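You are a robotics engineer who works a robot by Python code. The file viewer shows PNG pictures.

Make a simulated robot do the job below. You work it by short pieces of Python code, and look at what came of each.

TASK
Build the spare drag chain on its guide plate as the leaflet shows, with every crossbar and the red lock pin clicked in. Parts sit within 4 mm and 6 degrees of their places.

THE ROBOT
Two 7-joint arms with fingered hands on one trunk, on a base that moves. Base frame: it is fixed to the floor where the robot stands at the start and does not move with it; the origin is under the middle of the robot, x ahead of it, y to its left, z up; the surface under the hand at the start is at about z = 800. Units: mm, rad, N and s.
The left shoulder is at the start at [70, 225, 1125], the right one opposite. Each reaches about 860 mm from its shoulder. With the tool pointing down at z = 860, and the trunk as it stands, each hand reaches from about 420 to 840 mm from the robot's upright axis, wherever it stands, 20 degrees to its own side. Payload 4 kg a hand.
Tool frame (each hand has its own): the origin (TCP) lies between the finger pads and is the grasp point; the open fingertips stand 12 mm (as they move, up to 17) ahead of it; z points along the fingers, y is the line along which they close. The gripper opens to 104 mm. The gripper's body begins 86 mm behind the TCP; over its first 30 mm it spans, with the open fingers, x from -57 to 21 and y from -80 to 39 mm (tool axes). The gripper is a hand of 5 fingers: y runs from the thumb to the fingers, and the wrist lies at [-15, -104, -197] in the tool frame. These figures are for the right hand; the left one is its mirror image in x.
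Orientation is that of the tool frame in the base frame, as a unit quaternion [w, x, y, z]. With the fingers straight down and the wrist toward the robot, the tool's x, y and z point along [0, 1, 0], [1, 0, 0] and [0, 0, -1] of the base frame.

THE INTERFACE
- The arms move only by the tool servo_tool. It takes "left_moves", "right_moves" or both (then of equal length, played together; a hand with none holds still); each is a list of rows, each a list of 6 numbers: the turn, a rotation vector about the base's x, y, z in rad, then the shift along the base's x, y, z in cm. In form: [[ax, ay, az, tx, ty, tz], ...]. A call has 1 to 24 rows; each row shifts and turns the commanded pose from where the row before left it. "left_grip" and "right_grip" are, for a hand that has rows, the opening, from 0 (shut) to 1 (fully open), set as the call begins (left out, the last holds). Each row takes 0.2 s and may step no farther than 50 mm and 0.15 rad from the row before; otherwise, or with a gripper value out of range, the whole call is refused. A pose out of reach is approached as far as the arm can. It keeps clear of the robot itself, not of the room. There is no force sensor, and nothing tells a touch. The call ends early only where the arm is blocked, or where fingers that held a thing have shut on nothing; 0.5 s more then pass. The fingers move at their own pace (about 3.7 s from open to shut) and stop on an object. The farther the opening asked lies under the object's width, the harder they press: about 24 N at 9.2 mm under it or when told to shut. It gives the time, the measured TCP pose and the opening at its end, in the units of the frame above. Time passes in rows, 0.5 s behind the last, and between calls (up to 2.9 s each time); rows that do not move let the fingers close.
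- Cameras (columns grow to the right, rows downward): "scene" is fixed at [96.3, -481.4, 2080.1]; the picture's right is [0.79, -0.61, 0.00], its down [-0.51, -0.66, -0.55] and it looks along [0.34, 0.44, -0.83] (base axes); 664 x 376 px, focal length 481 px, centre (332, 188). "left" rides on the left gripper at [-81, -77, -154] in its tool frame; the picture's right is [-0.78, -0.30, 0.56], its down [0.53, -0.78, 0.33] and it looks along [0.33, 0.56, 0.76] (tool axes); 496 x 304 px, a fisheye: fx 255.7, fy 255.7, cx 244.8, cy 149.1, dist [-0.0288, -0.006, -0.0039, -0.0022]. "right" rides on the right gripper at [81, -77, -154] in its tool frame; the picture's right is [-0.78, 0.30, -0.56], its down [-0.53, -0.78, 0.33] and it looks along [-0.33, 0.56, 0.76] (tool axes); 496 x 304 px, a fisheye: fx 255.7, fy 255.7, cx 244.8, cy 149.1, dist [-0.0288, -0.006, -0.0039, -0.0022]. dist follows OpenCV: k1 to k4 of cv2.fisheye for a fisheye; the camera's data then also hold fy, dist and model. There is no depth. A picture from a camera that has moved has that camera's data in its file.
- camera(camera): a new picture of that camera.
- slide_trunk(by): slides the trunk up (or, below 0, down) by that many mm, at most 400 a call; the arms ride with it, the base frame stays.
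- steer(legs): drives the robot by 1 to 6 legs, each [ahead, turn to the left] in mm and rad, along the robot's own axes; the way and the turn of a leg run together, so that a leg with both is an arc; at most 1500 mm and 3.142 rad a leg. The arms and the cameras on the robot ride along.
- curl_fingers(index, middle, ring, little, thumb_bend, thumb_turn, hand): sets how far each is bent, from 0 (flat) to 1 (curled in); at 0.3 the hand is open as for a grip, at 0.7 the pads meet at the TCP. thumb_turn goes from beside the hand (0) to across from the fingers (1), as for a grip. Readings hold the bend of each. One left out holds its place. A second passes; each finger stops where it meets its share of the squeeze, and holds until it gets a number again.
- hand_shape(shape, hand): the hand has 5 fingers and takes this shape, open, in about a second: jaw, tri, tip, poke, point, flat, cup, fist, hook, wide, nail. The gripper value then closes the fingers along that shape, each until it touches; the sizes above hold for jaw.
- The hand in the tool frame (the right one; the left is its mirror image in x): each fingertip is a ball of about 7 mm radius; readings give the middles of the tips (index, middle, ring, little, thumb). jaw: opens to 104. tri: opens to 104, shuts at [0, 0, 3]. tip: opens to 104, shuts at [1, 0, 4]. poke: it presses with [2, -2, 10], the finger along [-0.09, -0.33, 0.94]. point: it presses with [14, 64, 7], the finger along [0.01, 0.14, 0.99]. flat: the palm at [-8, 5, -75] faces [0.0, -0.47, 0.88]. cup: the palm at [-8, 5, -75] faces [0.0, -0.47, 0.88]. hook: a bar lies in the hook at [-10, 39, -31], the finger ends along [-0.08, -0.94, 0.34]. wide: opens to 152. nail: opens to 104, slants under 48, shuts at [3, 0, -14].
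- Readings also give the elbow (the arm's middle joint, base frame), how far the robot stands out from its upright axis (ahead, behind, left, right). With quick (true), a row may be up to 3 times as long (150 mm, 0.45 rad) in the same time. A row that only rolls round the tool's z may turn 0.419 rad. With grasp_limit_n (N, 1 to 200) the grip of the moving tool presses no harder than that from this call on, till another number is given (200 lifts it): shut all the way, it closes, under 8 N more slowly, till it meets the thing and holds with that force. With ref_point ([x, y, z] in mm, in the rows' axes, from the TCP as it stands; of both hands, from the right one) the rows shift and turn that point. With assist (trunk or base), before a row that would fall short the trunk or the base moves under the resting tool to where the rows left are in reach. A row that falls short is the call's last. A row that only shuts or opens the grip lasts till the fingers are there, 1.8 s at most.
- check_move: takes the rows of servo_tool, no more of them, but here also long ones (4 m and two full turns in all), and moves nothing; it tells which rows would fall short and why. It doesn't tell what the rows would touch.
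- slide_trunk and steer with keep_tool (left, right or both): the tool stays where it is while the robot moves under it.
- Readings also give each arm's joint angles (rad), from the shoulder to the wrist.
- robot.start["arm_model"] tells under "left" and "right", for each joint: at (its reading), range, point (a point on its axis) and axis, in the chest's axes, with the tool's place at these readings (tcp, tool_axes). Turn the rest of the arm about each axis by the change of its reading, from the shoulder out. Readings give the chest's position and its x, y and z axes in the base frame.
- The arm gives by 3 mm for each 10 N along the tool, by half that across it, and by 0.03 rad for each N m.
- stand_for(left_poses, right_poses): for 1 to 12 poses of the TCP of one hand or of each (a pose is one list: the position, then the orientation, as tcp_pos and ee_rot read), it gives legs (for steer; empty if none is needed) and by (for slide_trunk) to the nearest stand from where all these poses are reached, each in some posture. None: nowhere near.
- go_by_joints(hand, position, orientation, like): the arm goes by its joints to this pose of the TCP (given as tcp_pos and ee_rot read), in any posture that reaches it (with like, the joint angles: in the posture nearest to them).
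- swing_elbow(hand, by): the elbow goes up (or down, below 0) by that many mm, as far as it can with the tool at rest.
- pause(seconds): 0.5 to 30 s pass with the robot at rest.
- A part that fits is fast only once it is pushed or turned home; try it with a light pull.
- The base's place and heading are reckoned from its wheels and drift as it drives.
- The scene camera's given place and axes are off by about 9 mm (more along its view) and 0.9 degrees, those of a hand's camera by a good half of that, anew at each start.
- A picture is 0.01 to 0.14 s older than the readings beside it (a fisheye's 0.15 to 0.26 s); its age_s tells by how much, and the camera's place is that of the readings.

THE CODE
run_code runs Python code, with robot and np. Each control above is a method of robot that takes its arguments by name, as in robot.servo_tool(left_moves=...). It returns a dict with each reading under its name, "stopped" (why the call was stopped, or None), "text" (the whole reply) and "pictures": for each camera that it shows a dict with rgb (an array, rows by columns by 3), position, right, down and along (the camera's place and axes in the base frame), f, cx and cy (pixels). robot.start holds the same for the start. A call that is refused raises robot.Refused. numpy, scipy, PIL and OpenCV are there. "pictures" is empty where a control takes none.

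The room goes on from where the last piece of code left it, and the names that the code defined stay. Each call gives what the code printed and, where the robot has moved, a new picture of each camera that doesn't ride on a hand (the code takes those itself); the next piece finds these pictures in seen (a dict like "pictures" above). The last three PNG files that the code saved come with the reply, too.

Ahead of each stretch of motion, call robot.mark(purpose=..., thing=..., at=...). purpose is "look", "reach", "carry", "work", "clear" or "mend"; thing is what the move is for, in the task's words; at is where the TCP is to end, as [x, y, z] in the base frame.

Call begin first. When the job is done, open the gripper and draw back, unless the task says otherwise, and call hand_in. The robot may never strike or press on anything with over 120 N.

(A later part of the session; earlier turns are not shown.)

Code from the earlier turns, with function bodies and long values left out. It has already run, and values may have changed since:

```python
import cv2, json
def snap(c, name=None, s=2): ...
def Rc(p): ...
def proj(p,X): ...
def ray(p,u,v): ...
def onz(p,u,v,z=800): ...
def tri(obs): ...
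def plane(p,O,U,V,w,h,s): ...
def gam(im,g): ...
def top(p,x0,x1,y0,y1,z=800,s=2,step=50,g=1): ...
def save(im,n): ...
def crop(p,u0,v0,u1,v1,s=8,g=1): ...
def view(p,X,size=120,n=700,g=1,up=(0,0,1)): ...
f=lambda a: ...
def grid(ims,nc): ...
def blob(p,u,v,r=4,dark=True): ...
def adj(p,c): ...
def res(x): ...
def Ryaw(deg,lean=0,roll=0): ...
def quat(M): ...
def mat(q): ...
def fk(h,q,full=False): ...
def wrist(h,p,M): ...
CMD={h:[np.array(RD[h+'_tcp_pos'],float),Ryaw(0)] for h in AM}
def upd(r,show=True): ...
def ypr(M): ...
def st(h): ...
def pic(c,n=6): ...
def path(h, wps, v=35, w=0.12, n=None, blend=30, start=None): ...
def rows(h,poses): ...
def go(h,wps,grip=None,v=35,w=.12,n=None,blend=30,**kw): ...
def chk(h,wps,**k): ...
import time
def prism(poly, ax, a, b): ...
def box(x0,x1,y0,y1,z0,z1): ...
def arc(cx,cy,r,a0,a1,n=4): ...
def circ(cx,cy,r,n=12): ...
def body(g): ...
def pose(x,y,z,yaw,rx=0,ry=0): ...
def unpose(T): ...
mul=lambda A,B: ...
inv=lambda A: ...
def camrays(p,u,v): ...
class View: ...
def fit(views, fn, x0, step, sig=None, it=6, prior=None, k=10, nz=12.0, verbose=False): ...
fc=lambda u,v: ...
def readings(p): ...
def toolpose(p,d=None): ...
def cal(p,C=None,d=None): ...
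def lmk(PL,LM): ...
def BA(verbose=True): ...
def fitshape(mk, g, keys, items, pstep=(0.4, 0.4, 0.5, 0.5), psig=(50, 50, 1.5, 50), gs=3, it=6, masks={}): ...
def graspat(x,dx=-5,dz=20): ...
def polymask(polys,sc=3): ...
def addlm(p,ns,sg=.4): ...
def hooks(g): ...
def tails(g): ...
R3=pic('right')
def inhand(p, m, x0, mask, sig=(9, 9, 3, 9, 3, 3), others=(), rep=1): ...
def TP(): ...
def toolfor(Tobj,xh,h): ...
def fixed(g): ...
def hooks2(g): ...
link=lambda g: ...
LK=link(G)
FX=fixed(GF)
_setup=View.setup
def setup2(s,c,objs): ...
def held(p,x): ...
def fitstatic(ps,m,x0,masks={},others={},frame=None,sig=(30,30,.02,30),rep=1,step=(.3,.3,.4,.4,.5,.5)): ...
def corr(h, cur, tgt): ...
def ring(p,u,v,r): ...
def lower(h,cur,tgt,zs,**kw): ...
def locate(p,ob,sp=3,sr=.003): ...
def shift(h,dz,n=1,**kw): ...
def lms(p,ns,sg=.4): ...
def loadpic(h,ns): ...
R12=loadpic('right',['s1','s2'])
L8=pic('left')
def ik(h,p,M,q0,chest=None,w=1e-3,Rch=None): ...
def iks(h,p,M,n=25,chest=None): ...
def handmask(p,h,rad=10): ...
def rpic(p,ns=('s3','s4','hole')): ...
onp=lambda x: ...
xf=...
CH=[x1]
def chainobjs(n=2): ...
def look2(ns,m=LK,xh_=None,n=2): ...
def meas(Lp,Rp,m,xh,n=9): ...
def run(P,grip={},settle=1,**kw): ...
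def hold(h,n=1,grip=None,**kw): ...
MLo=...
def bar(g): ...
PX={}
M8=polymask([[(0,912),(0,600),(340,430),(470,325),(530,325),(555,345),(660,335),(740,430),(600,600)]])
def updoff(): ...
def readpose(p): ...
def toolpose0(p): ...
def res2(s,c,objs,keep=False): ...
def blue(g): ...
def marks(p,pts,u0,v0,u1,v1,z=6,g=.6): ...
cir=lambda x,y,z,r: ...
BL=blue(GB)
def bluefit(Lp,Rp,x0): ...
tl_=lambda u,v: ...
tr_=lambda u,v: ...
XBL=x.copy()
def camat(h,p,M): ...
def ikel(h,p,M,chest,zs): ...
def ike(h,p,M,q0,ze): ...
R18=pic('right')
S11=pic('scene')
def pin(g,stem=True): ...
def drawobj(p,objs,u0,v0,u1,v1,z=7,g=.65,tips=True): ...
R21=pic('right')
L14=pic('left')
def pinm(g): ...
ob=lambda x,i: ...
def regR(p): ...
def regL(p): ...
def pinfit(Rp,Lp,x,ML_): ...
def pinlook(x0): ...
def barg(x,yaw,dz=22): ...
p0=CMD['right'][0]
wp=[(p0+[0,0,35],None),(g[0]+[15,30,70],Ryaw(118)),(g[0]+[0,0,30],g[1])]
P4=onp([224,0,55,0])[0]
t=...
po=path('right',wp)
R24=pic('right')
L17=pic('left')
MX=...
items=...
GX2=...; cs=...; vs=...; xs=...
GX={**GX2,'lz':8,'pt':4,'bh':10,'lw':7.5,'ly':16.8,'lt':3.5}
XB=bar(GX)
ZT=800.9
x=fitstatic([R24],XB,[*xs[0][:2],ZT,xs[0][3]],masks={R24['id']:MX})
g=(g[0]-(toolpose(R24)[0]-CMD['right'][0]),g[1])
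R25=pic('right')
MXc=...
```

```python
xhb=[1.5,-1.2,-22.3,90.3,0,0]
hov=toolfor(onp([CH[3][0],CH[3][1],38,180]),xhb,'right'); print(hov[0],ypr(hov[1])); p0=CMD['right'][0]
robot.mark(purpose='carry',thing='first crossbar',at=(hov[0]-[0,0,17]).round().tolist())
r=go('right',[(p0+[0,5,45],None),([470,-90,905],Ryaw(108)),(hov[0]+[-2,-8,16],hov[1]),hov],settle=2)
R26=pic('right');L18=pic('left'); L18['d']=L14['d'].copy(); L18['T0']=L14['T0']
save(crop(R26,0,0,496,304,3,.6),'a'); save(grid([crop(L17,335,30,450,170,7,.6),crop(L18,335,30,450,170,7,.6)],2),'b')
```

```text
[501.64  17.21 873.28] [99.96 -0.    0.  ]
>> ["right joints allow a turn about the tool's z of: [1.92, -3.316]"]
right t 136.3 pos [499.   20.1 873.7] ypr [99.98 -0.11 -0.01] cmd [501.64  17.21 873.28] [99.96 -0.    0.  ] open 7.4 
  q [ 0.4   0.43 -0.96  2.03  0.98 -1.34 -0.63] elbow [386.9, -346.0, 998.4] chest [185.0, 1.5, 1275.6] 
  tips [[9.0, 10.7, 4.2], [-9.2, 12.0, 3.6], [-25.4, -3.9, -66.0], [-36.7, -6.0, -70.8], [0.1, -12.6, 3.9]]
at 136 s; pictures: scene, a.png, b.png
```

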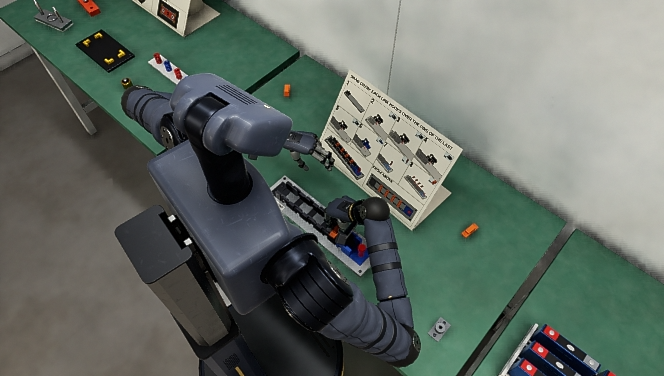

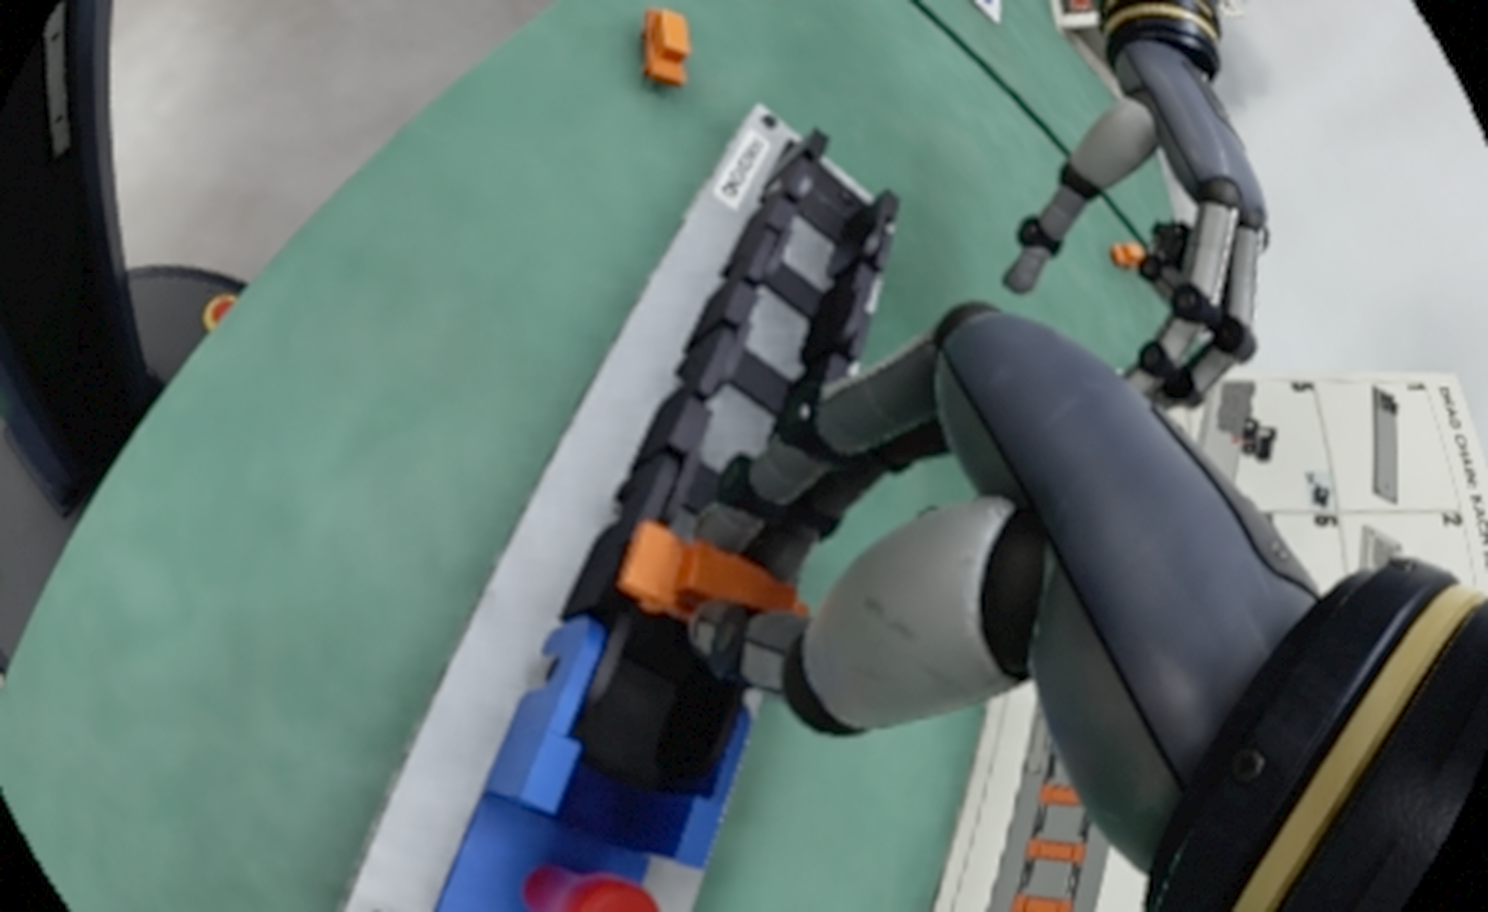

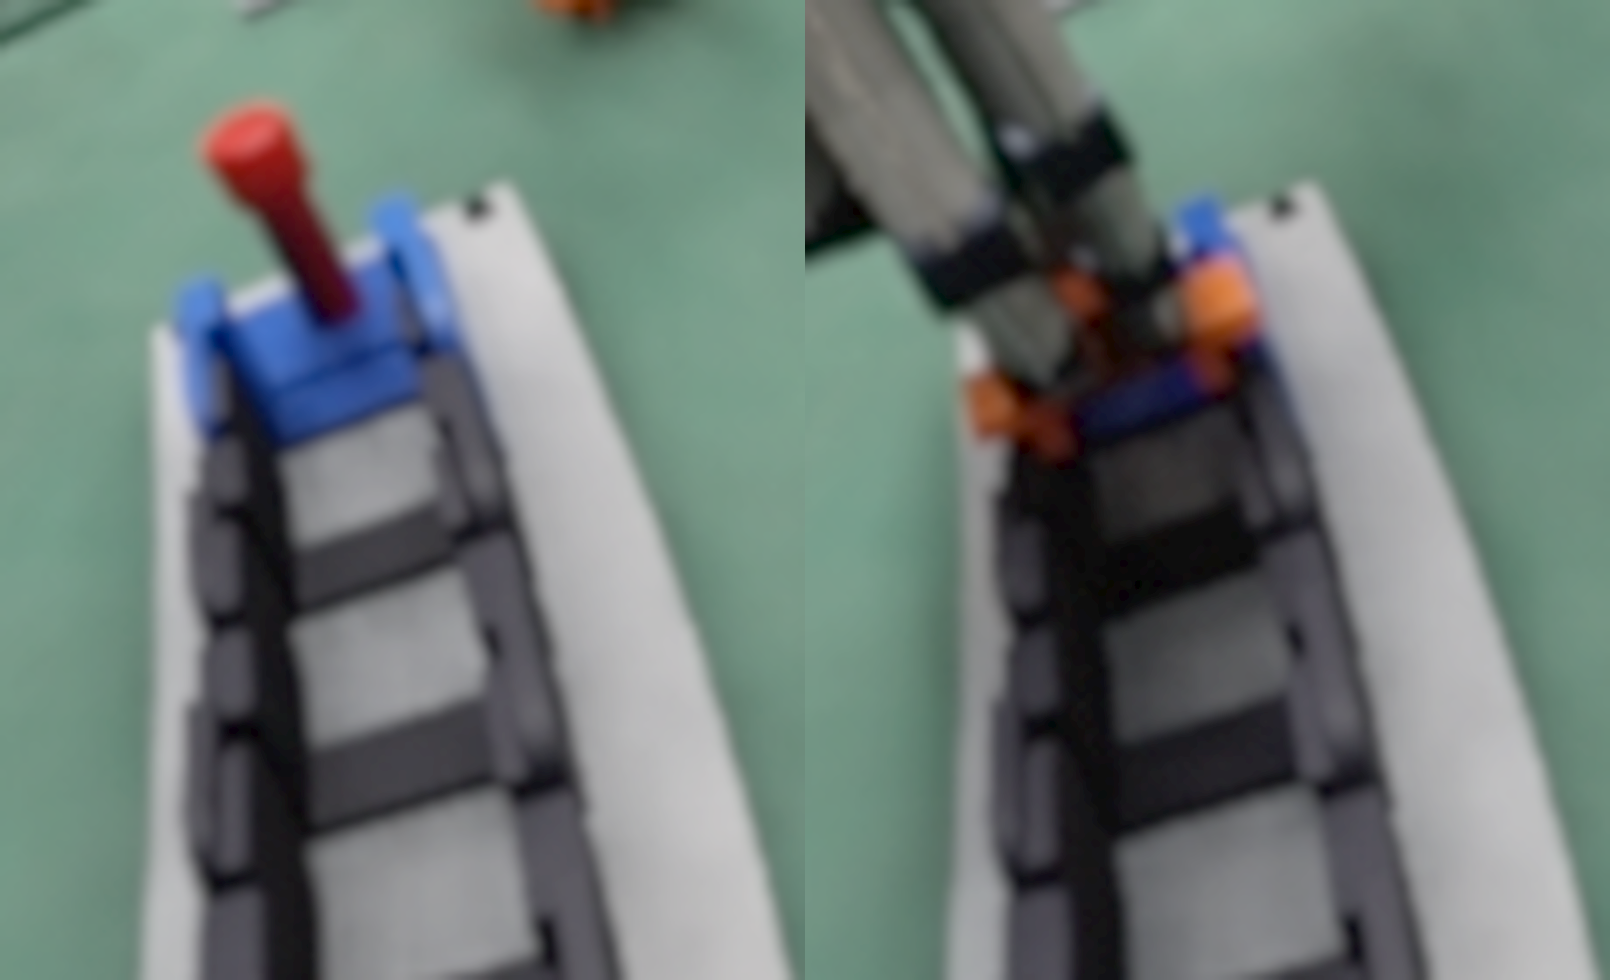

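```python
PLT=[box(a,a+25.01,-50,50,-13,1) for a in np.arange(-50,349,25)]
class View0(View):
    setup=_setup
def allchain(skip=None):
    return [(FX,onp(xf))]+[(LK,onp(x)) for i,x in enumerate(CH) if i!=skip]+[(BL,onp(XBL))]+[(pinm(dict(hb=47,rb=7.8)),onp([309.8,.6,5.5,0,1.1,-1.7]))]+[(XB,onp(x)) for x in BARS.values()]
BARS={}
def camfit(p,mask,it=4):
    objs=[(PLT,TP())]+allchain(); v=View0(p,objs,mask=mask,ss=2,band=4,cell=24); d0=p.get('d',np.zeros(6))
    d=fit([v],lambda x,i:(cal(p,None,x),objs),d0,[.0015]*3+[.4]*3,sig=[.0006]*3+[.5]*3,prior=np.zeros(6),it=it,k=14); p['d']=d
    print('cam',p['id'],'d',d[:3]*57.3,d[3:],'tool-cmd',toolpose(p)[0]-p['cmd'][p['cam']][0],fit.rms); camfit.show=lambda **k:v.show(cal(p),objs,**k)
t0=time.time()
MR21=polymask([[(1488,912),(680,912),(625,620),(640,570),(690,535),(720,440),(830,350),(960,290),(1488,500)]])
camfit(R21,MR21); camfit(L17,MLo); print(time.time()-t0); save(camfit.show(z=4),'b')
for rep in range(1):
  for i in range(4):
    ps=[L17,S11]+([R21] if i>0 else []); al=allchain(); nb=[al[i],al[i+2]]
    print(CH[i],end=' -> '); CH[i]=fitstatic(ps,LK,CH[i],{R21['id']:MR21},{p['id']:nb for p in ps},TP(),sig=(2,2,.02,2))
print(time.time()-t0)
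```

```text
cam 61 d [-0.04 -0.13  0.17] [ 0.79  1.02 -0.02] tool-cmd [ 1.01  0.91 -1.52] [13.5]
cam 79 d [-0.18  0.17 -0.02] [-0.38  0.92 -0.15] tool-cmd [0.11 0.28 0.74] [14.0]
15.532651662826538
[55.17  0.73  0.76  0.09] -> static [79, 58] [55.41  0.85  0.85 -0.03] [13.9, 24.2]
[111.7    0.85   1.1   -0.9 ] -> static [79, 58, 61] [111.32   0.55   1.11   0.23] [12.7, 25.5, 11.3]
[168.2    0.45   1.1   -0.1 ] -> static [79, 58, 61] [167.37   1.46   1.12   0.18] [10.7, 24.7, 17.7]
[223.6   0.6   1.1  -0.1] -> static [79, 58, 61] [223.54   0.81   1.15  -0.5 ] [14.9, 21.4, 14.8]
30.530157804489136
at 136 s; pictures: b.png
```

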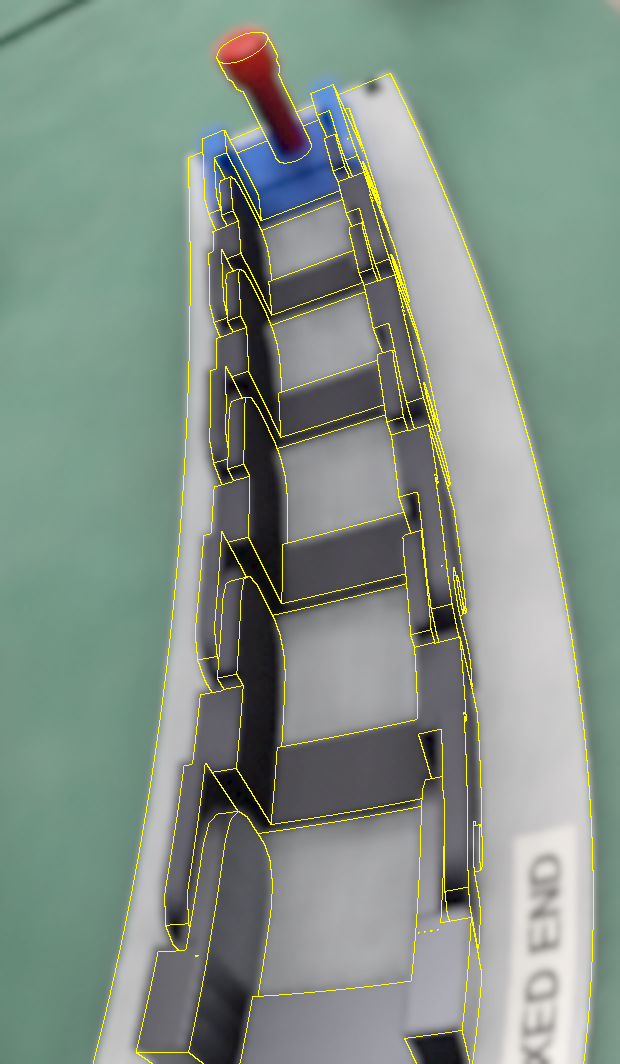

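```python
CH[2]=np.array([167.6,1.0,1.1,.1])
def orange(p,dil=3):
    r=p['rgb'].astype(int); return cv2.dilate(((r[...,0]-r[...,2]>25)&(r[...,0]>1.3*r[...,1])&(r[...,1]>r[...,2]+4)).astype(np.uint8),np.ones((2*dil+1,)*2))>0
MXall=MXc|polymask([[(700,520),(720,440),(800,365),(960,290),(1488,500),(1488,912),(800,700)]])
camfit(R26,MXall|orange(R26)); im1=camfit.show(z=4)
L18['d']=L17['d'].copy(); print(blob(L17,402.7,59.4,3),blob(L18,402.7,59.4,3))
def barfit(ps,masks,x0,k,sig=(9,9,9,3,2,2)):
    x0=np.array(x0,float); x=x0.copy(); cs=[cal(p) for p in ps]; al=allchain(); ot=al[k:k+3]+al[7:]
    ob=lambda x,i:[(XB,onp(x))]+ot
    for rep in range(2):
        vs=[View(p,ob(x,i)[:1],mask=m,cell=10,band=4) for i,(p,m) in enumerate(zip(ps,masks))]; x=fit(vs,lambda x,i:(cs[i],ob(x,i)),x,[.3,.3,.3,.6,.8,1],sig=sig,prior=x0,k=16)
    print('bar',x,'sd',fit.sd,fit.rms,'link',CH[k])
    ims=[];ims2=[]
    for p,c in zip(ps,cs):
        u,v=proj(c,onp(x)[0]+[0,0,6]).round().astype(int); w=int(45*p['f']/np.linalg.norm(onp(x)[0]-c['position'])); z=int(450/w); a=(max(u-w,0),max(v-int(w*.8),0),min(u+w,496),min(v+int(w*.8),304))
        ims.append(crop(p,*a,z,.55)); ims2.append(drawobj(p,ob(x,0),*a,z,.55))
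    barfit.raw=grid(ims,2); save(grid(ims2,2),'a'); return x
xb=barfit([R26,L18],[MXc,handmask(L18,'right',8)],[222,-1,38,180,0,0],3)
save(im1[300:],'b')
```

```text
cam 81 d [ 0.05 -0.02  0.6 ] [-0.83  1.33  0.21] tool-cmd [-2.57  2.25  0.3 ] [16.8]
(np.float64(402.3971836996378), np.float64(58.71147600255655)) (np.float64(402.4274781605794), np.float64(58.64376358093792))
bar [221.96  -2.02  37.73 183.35   1.2    3.04] sd [0.08 0.06 0.07 0.14 0.16 0.24] [8.4, 12.8] link [223.54   0.81   1.15  -0.5 ]
at 136 s; pictures: a.png, b.png
```

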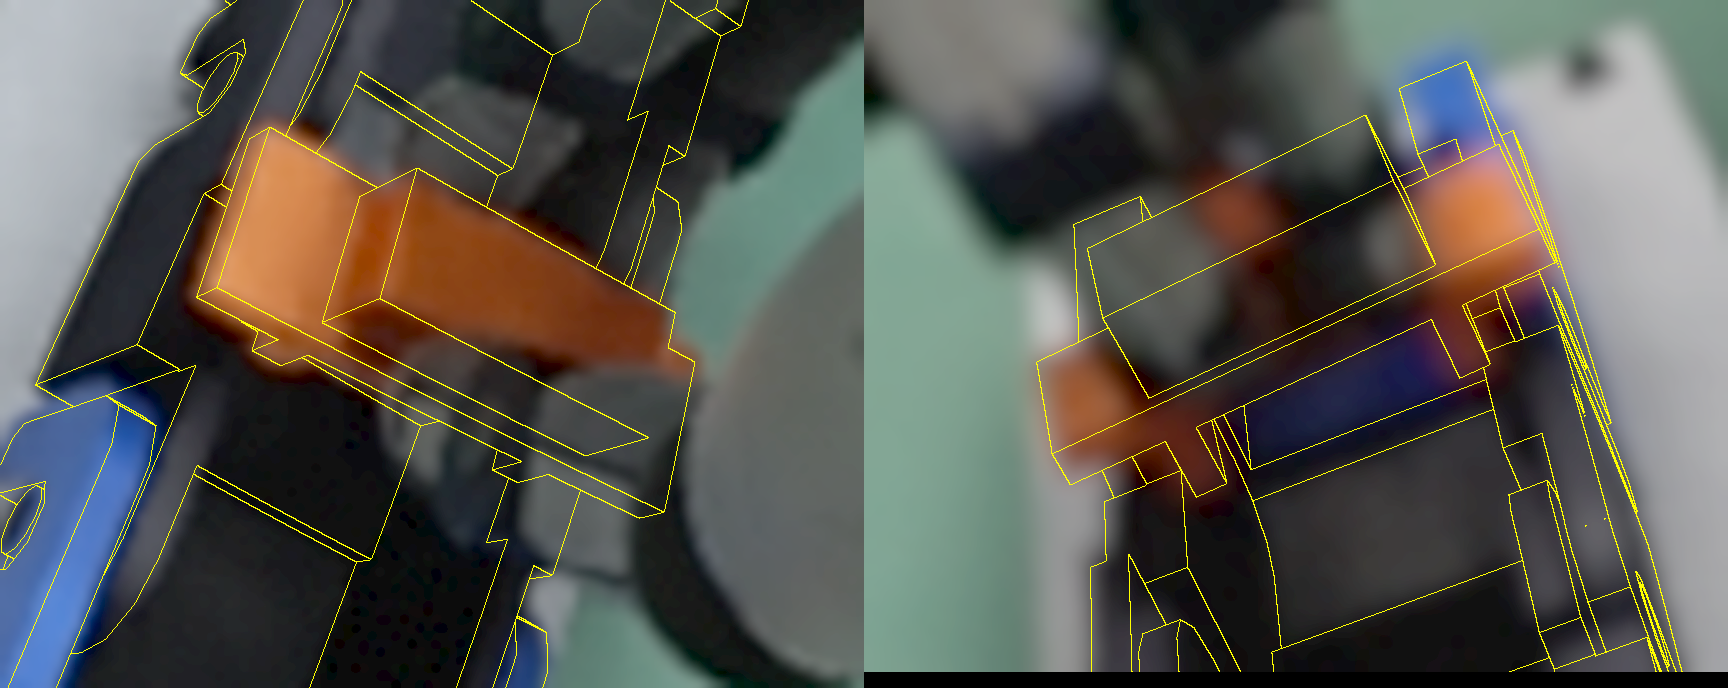

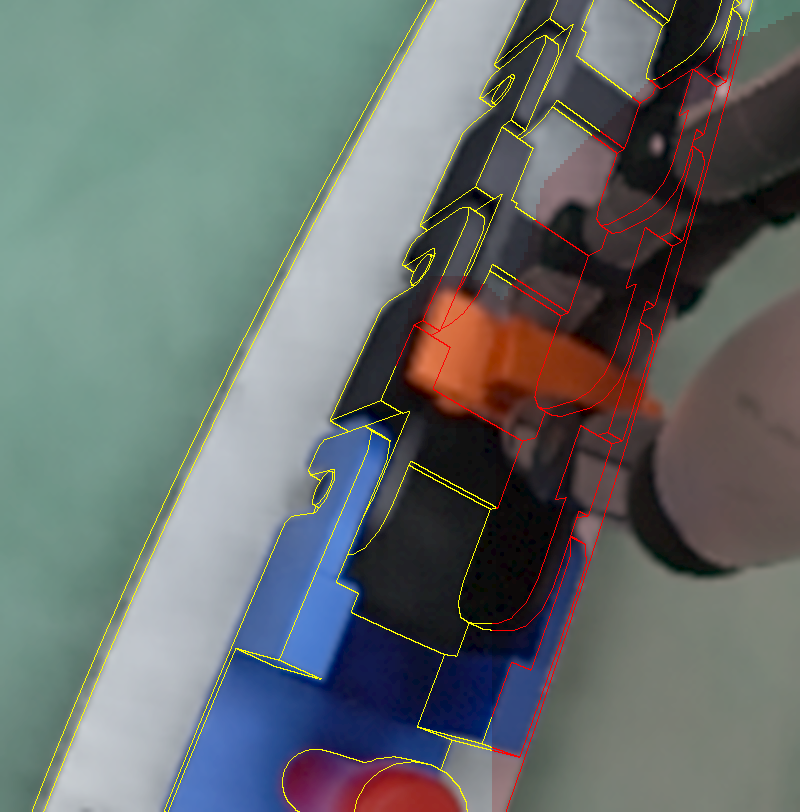

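```python
for gg in(1.,2.2):
    View.g=gg
    for p in(R25,R26): inhand(p,XB,[1.5,-1.5,-22,91,0,0],MXc,sig=(9,9,.05,9,.2,.3),rep=2)
    xb=barfit([R26,L18],[MXc,handmask(L18,'right',8)],[222,-2,38,181,0,0],3,sig=(9,9,9,3,.5,.5))
def lin(p,*a,z=9): 
    r=(p['rgb'][a[1]:a[3],a[0]:a[2]]/255.)**2.2; o=np.clip((r[...,0]-.5*r[...,2]-.5*r[...,1])/.35,0,1)**.8; return cv2.resize((255*np.dstack([o]*3)).astype(np.uint8),None,fx=z,fy=z,interpolation=cv2.INTER_CUBIC)
a=(198,165,278,215); save(grid([crop(R25,*a,9,.8),crop(R26,*a,9,.8),lin(R25,*a),lin(R26,*a)],2),'b')
print(lms(R26,['s2']))
```

```text
inhand 80 [  1.61  -1.88 -22.01  91.25  -0.16   0.83] sd [0.07 0.08 0.05 0.16 0.17 0.2 ] [6.8]
inhand 81 [  1.31  -2.21 -22.    93.02  -0.07   1.36] sd [0.07 0.09 0.05 0.17 0.16 0.21] [8.1]
bar [221.94  -2.04  37.71 183.09   1.07   2.51] sd [0.08 0.05 0.07 0.13 0.16 0.22] [8.4, 12.9] link [223.54   0.81   1.15  -0.5 ]
inhand 80 [  2.11  -2.4  -22.02  89.79  -0.27   0.95] sd [0.08 0.13 0.05 0.27 0.19 0.26] [4.1]
inhand 81 [  1.72  -1.82 -22.03  93.54   0.05   0.74] sd [0.08 0.13 0.05 0.29 0.18 0.24] [5.2]
bar [221.17  -1.16  37.66 183.84   0.36   1.46] sd [0.13 0.08 0.12 0.23 0.24 0.32] [5.1, 7.9] link [223.54   0.81   1.15  -0.5 ]
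s2 [255.83  40.51] None; 
[]
at 136 s; pictures: a.png, b.png
```

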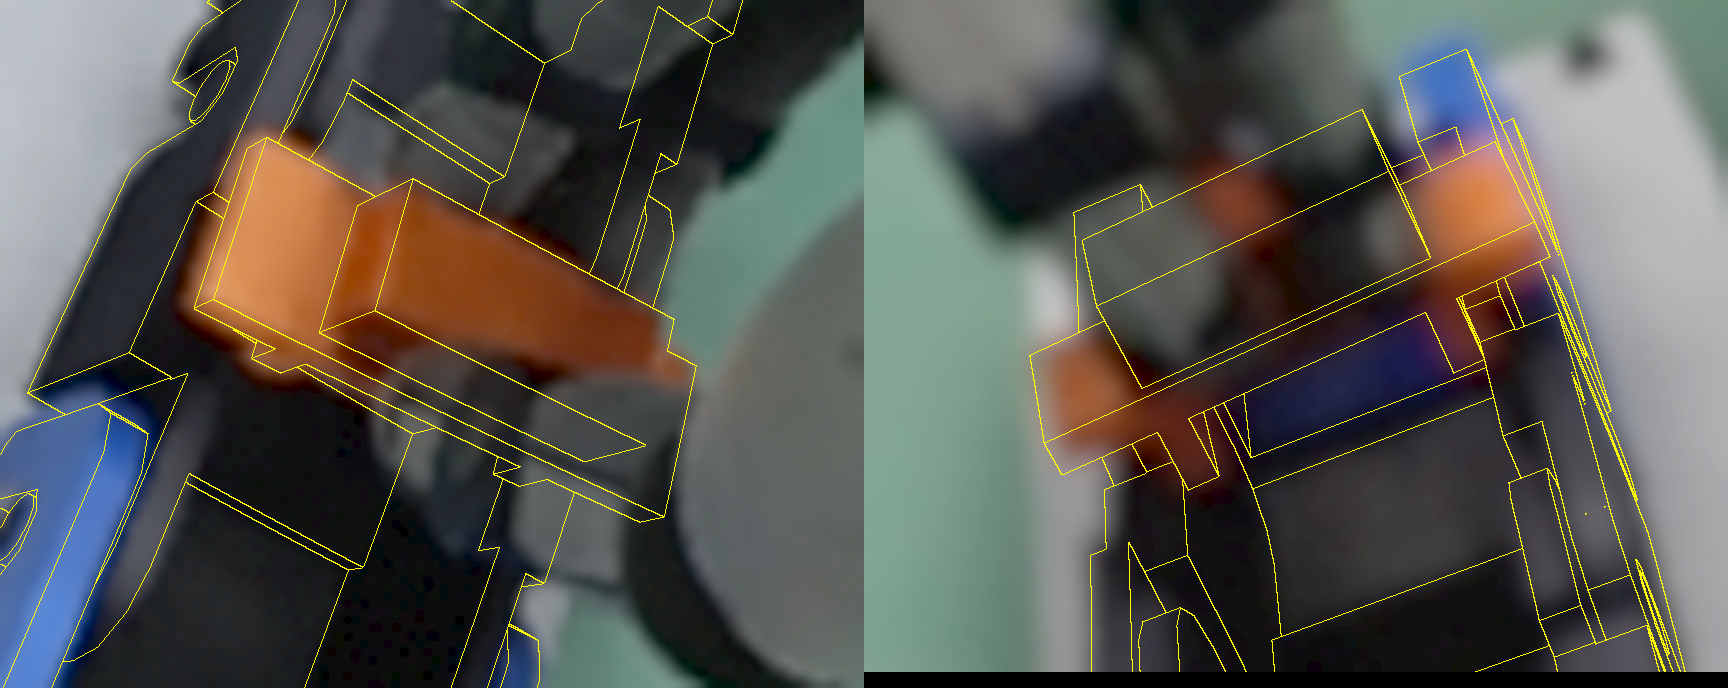

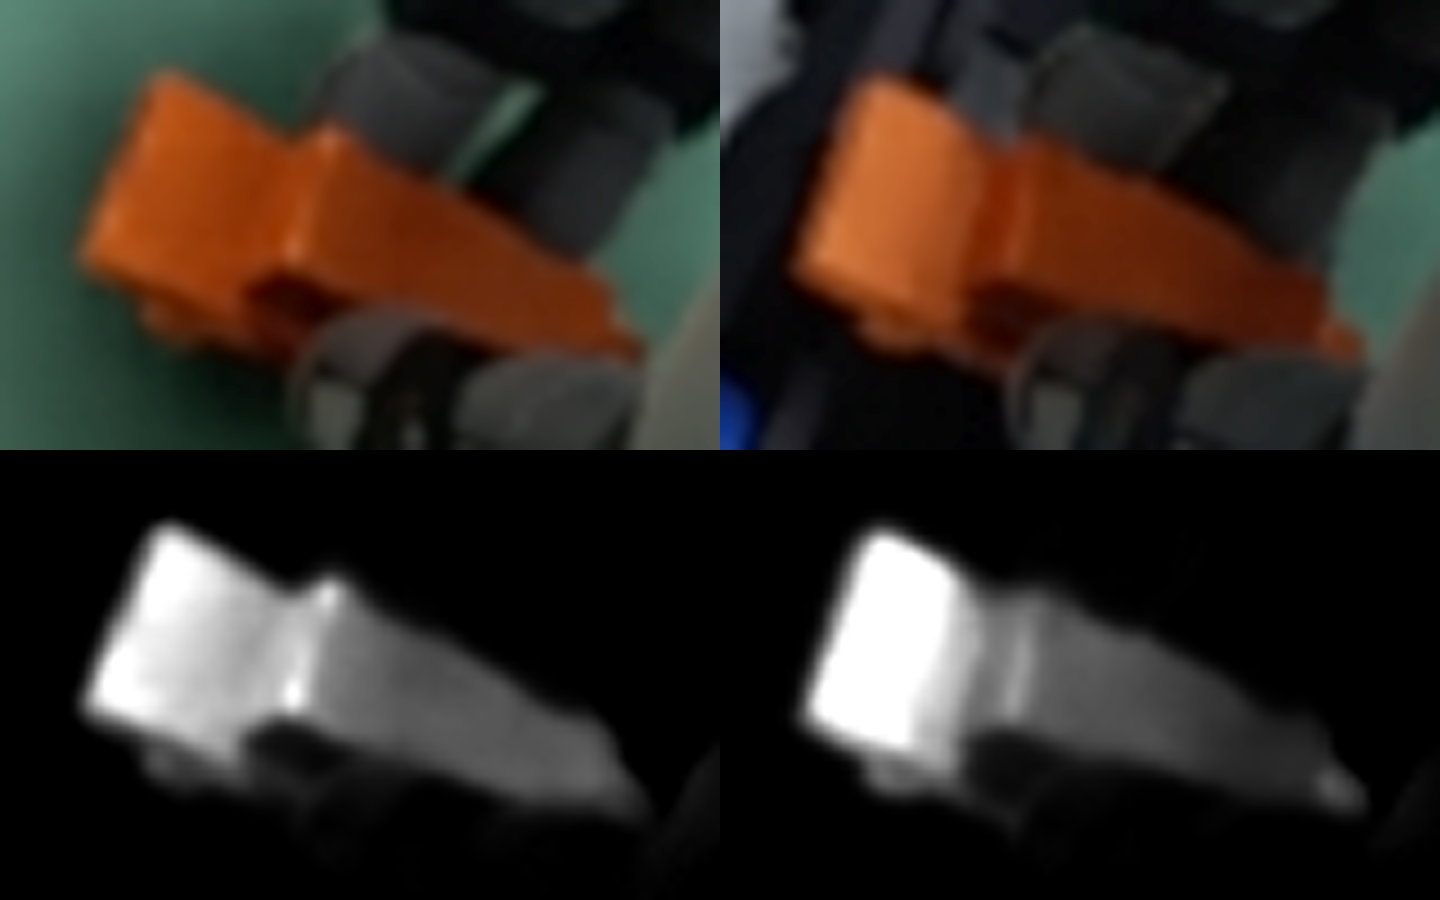

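```python
View.g=1.3
r=lower('right',[221.7,-1.8,37.7,183,.7,1.6],[223.55,.75,0,179.6,0,0],[35,32,29,27],settle=2)
def blook(h,k,x0,own,sig=(9,9,9,3,.6,.6),load=False):
    o='left' if h=='right' else 'right'; A=pic(h);B=pic(o); ref=blook.ref[o]; B['T0']=ref['T0']; B['d']=ref['d'].copy()
    if load: A['load']=True
    A['d']=blook.d.copy(); camfit(A,own[1]|orange(A),it=3); blook.d=A['d'].copy()
    camfit(B,blook.mask[o]|orange(B)|handmask(B,h,15),it=2); blook.p=(A,B)
    return barfit([A,B],[own[0],handmask(B,h,8)],x0,k,sig)
blook.ref={'left':L17}; blook.d=R26['d']; blook.mask={'left':MLo|polymask([[(700,0),(1150,0),(1050,300),(700,400)]])}
xb=blook('right',3,[223.5,.7,27,179.7,0,0],(MXc,MXall))
```

```text
>> ["right joints allow a turn about the tool's z of: [1.92, -3.491]"]
right t 137.6 pos [502.2  16.7 864.9] ypr [97.01 -1.79 -0.8 ] cmd [504.28  15.12 862.56] [96.58 -1.64 -0.61] open 7.7 
  q [ 0.36  0.45 -0.94  2.03  0.95 -1.28 -0.63] elbow [371.4, -354.0, 991.1] chest [184.6, 1.5, 1275.6] 
  tips [[9.0, 10.7, 4.2], [-8.6, 11.6, 3.0], [-25.4, -3.9, -66.0], [-36.7, -6.0, -70.8], [0.1, -12.6, 3.9]]
cam 83 d [-0.   -0.09  0.17] [-0.22  1.96  0.22] tool-cmd [-1.49  2.39  1.48] [14.1]
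cam 84 d [-0.32  0.04 -0.06] [-0.89  0.78 -0.52] tool-cmd [-0.4   0.14  0.36] [12.6]
bar [224.     2.72  29.6  179.53  -3.64  -0.29] sd [0.1  0.06 0.08 0.17 0.18 0.27] [6.3, 9.4] link [223.54   0.81   1.15  -0.5 ]
at 138 s; pictures: scene, a.png
```

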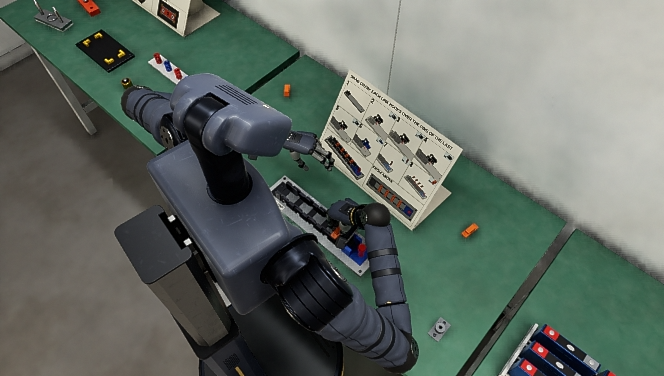

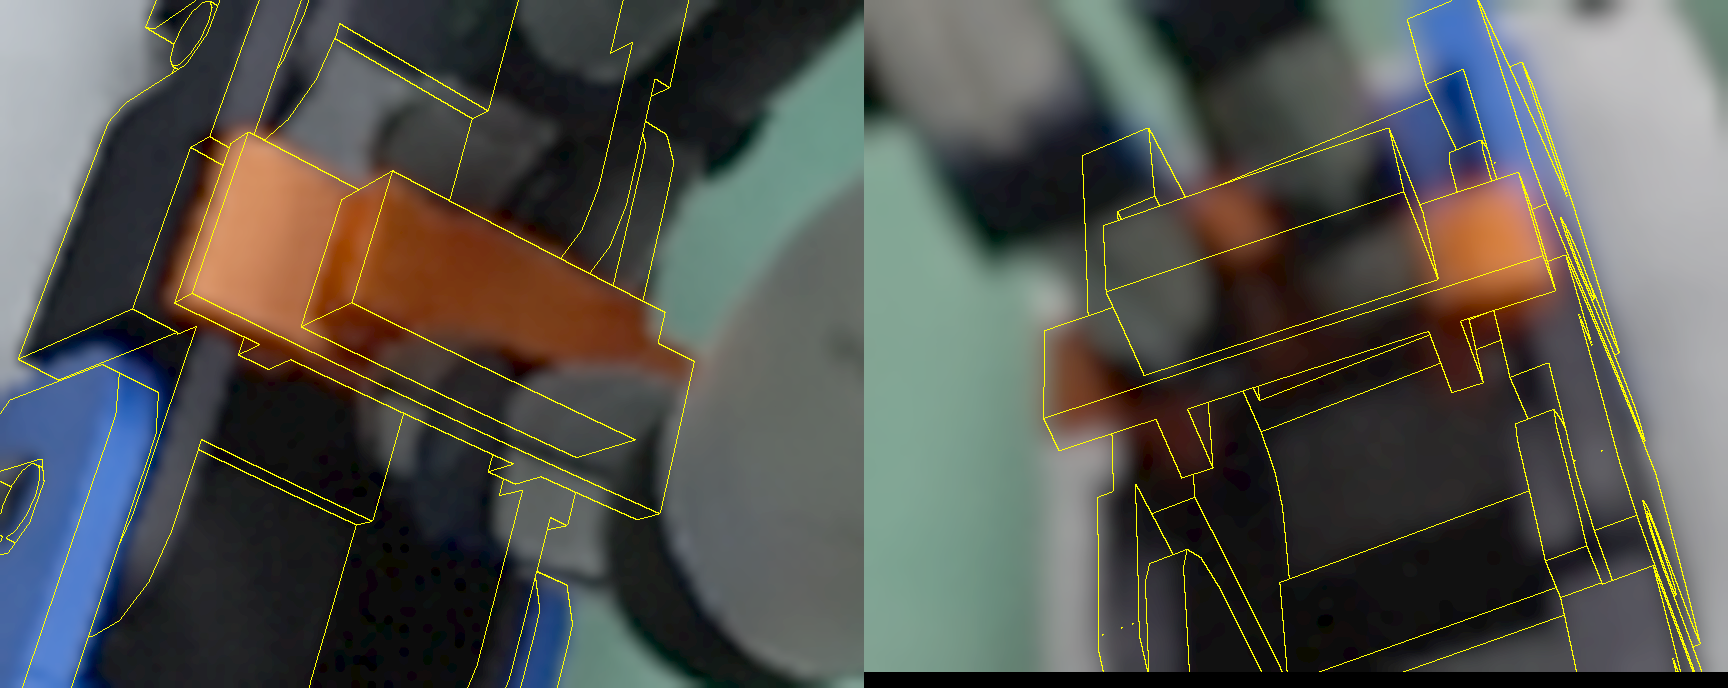

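```python
def nudge(h,steps,**kw):
    p,M=CMD[h]; return run({h:[(p+TP()[1]@np.array(s,float),M) for s in steps]},**kw)
r=nudge('right',[(-.1,-.6,2.5),(-.3,-1.6,2.5),(-.3,-1.6,0)],settle=2)
xb=blook('right',3,[223.6,.9,28,179.6,-1,0],(MXc,MXall))
```

```text
>> ["right joints allow a turn about the tool's z of: [1.92, -3.491]"]
right t 138.7 pos [501.8  17.  864.8] ypr [97.01 -1.67 -0.91] cmd [502.66  15.13 862.56] [96.58 -1.64 -0.61] open 7.8 
  q [ 0.34  0.44 -0.93  2.03  0.94 -1.29 -0.64] elbow [371.8, -351.8, 992.7] chest [184.6, 1.6, 1274.9] 
  tips [[9.0, 10.7, 4.2], [-8.6, 11.6, 3.0], [-25.4, -3.9, -66.0], [-36.7, -6.0, -70.8], [0.1, -12.6, 3.9]]
cam 85 d [-0.02 -0.14  0.14] [-0.36  1.88 -0.07] tool-cmd [-0.31  2.58  1.19] [14.2]
cam 86 d [-0.29  0.04 -0.04] [-0.64  0.97 -0.69] tool-cmd [-0.14  0.34  0.19] [12.1]
bar [224.23   2.74  29.2  178.7   -4.71   1.22] sd [0.1  0.06 0.07 0.16 0.17 0.25] [6.9, 7.7] link [223.54   0.81   1.15  -0.5 ]
at 139 s; pictures: scene, a.png
```

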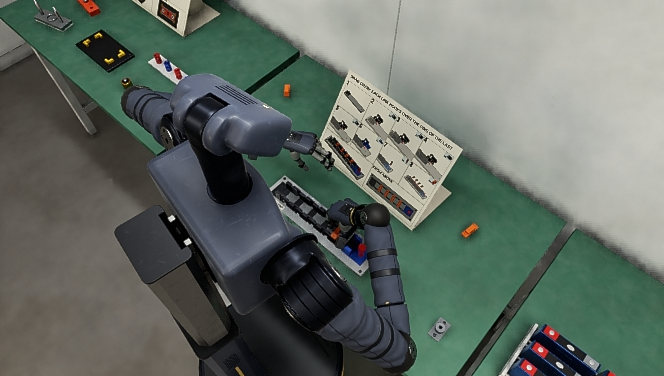

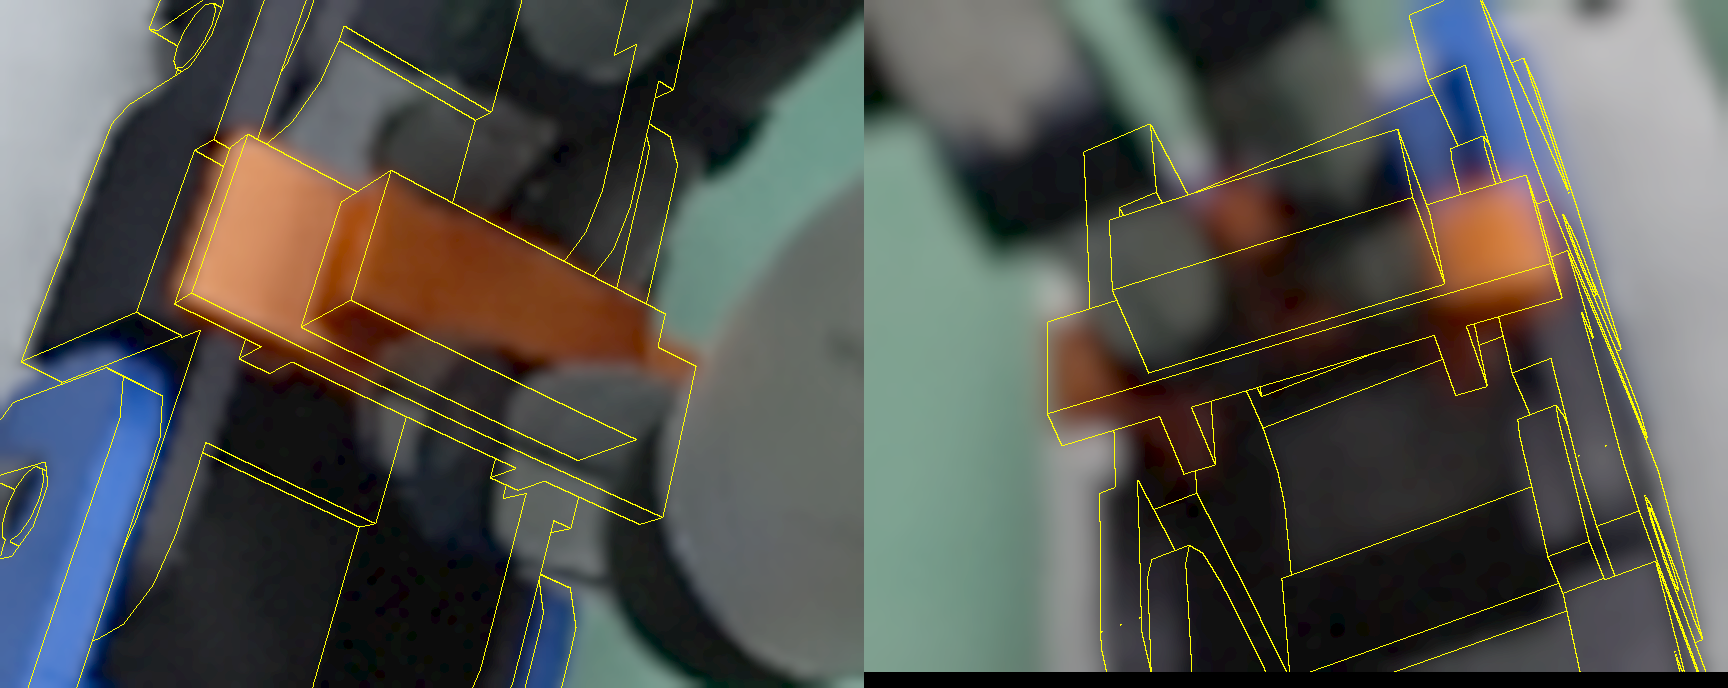

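```python
import inspect
xb=blook('right',3,xb,(MXc,MXall))
save(barfit.raw,'b')
save(grid([crop(blook.p[0],0,0,496,304,2,.55),crop(blook.p[1],0,0,496,304,2,.55)],2),'c')
st('right')
```

```text
cam 87 d [ 0.   -0.15  0.15] [-0.34  1.88 -0.2 ] tool-cmd [-0.29  2.58  1.06] [13.9]
cam 88 d [-0.28  0.04 -0.04] [-0.64  0.97 -0.66] tool-cmd [-0.15  0.34  0.23] [11.8]
bar [224.26   2.86  29.36 178.89  -5.28   1.8 ] sd [0.1  0.06 0.07 0.17 0.17 0.25] [6.7, 7.4] link [223.54   0.81   1.15  -0.5 ]
right t 138.7 pos [501.8  17.  864.8] ypr [97.01 -1.67 -0.91] cmd [502.66  15.13 862.56] [96.58 -1.64 -0.61] open 7.8 
  q [ 0.34  0.44 -0.93  2.03  0.94 -1.29 -0.64] elbow [371.8, -351.8, 992.7] chest [184.6, 1.6, 1274.9] 
  tips [[9.0, 10.7, 4.2], [-8.6, 11.6, 3.0], [-25.4, -3.9, -66.0], [-36.7, -6.0, -70.8], [0.1, -12.6, 3.9]]
at 139 s; pictures: a.png, b.png, c.png
```

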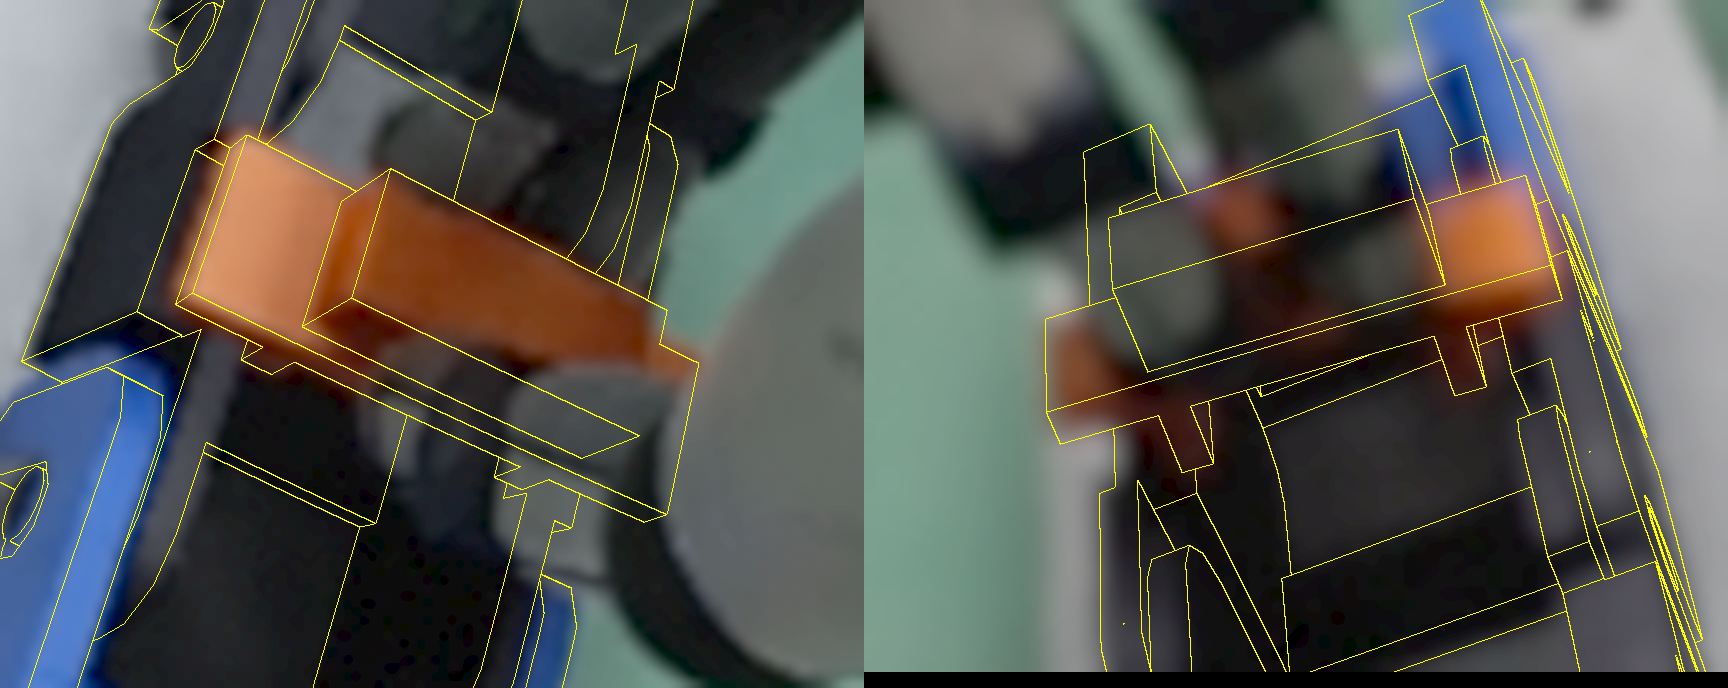

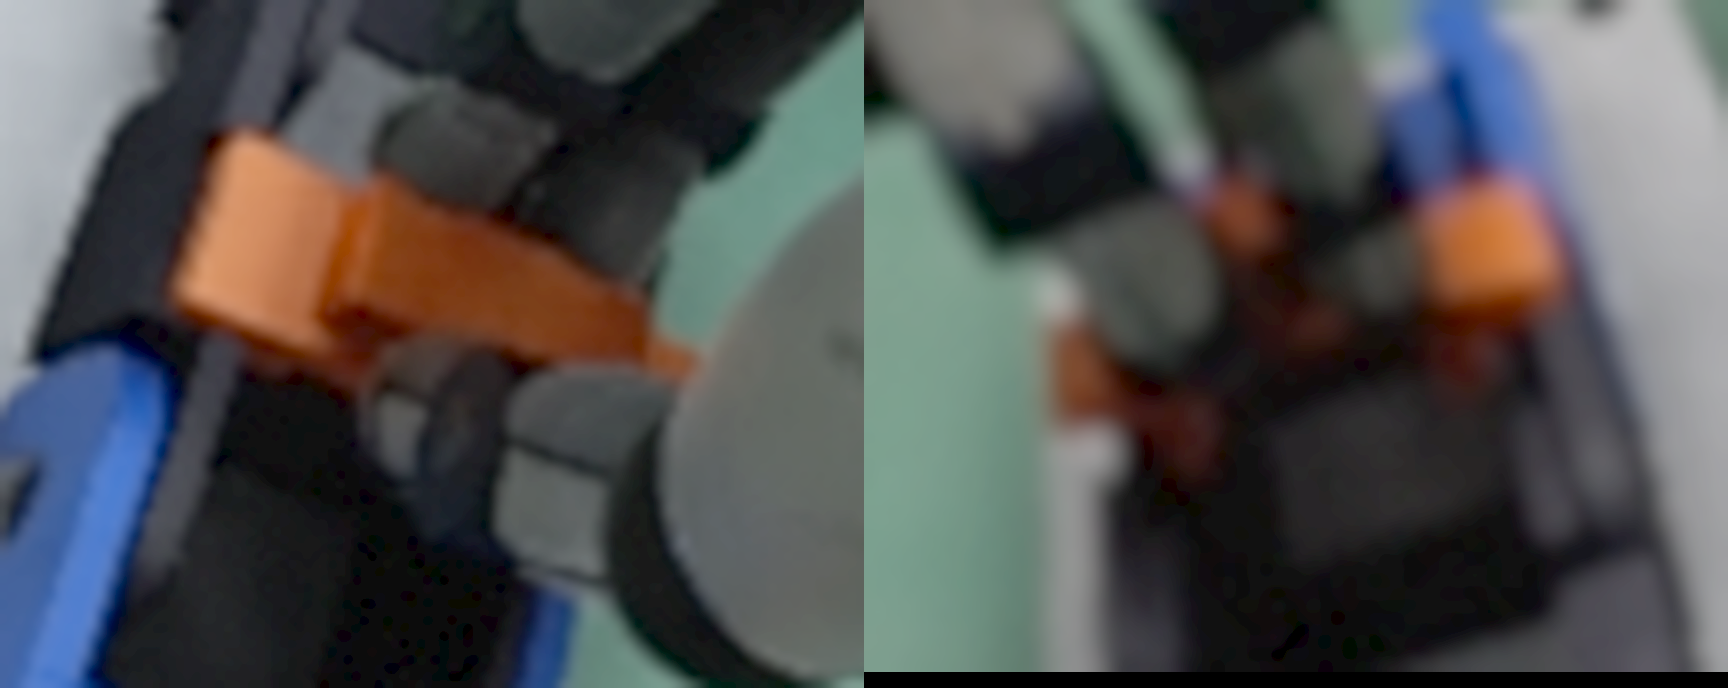

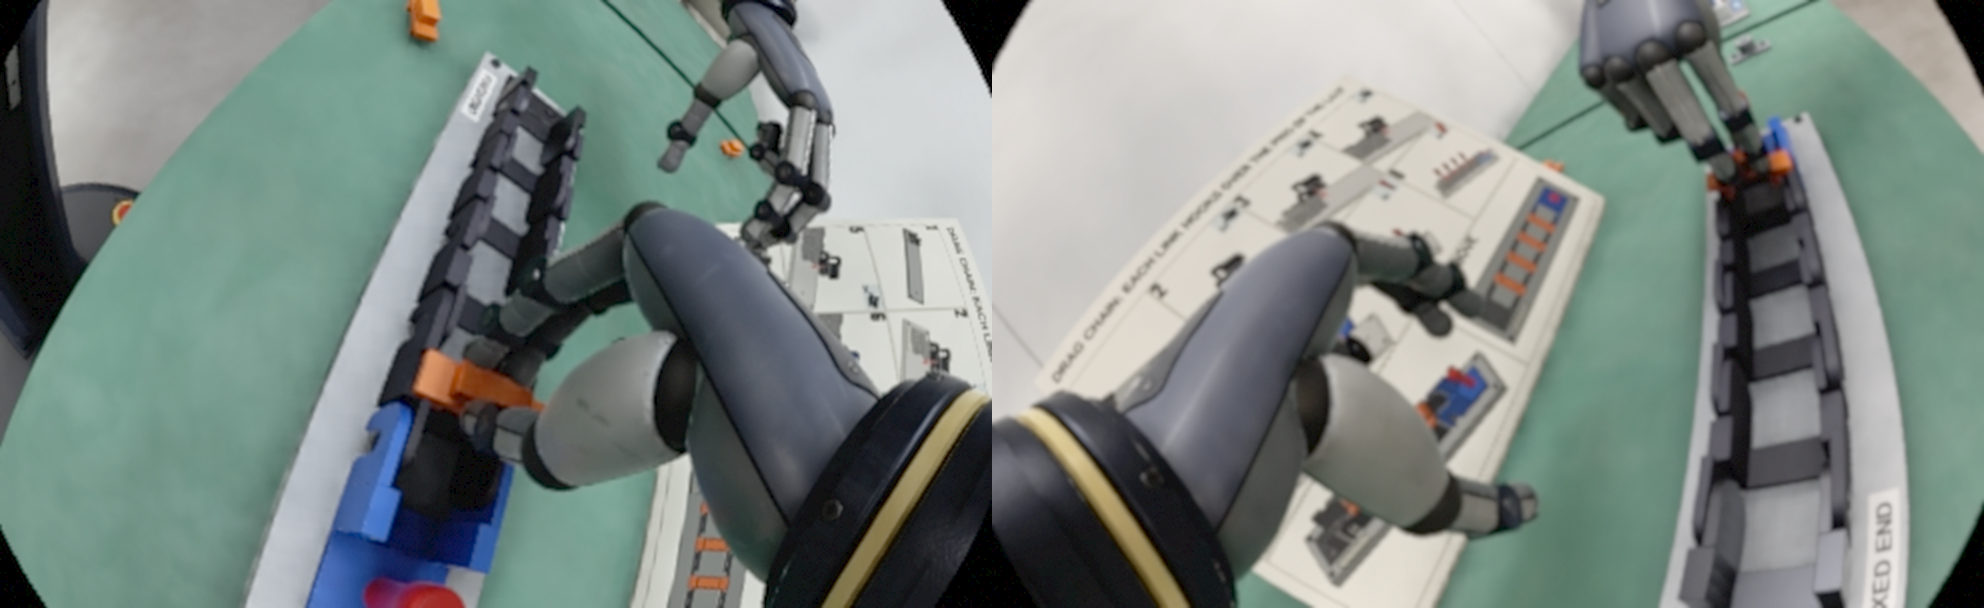

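```python
tg=[223.54,0.81,33.0,179.5,-1.8,1.0]
P=[corr('right',xb,[xb[0],xb[1]-.5,32.5,xb[3],xb[4]+1.5,xb[5]]),corr('right',xb,tg)]
print(P[-1][0]-CMD['right'][0])
robot.mark(purpose='mend',thing='crossbar',at=[float(v) for v in P[-1][0]])
run({'right':P},settle=2)
xb=blook('right',3,[223.54,0.81,32,179.5,-1,1.0],(MXc,MXall))
save(barfit.raw,'b')
```

```text
[-0.88  0.25  3.78]
>> ["right joints allow a turn about the tool's z of: [1.92, -3.316]"]
right t 139.6 pos [501.8  17.3 865.6] ypr [97.28 -2.48  2.83] cmd [501.78  15.38 866.34] [96.98 -2.27  2.9 ] open 7.7 
  q [ 0.36  0.43 -0.91  2.    1.02 -1.31 -0.65] elbow [378.5, -346.5, 994.5] chest [184.9, 1.5, 1274.9] 
  tips [[6.7, 11.0, 3.5], [-9.2, 11.3, 4.0], [-25.4, -3.9, -66.0], [-36.7, -6.0, -70.8], [0.1, -12.6, 3.9]]
cam 89 d [ 0.01 -0.16 -0.03] [-0.11  2.17  0.25] tool-cmd [ 0.19  2.58 -0.94] [15.3]
cam 90 d [-0.36 -0.04 -0.04] [-0.28  1.09 -0.73] tool-cmd [0.21 0.45 0.15] [12.2]
bar [222.81   0.48  29.81 176.78   2.11  -0.8 ] sd [0.09 0.05 0.06 0.16 0.16 0.24] [6.7, 7.6] link [223.54   0.81   1.15  -0.5 ]
at 140 s; pictures: scene, a.png, b.png
```

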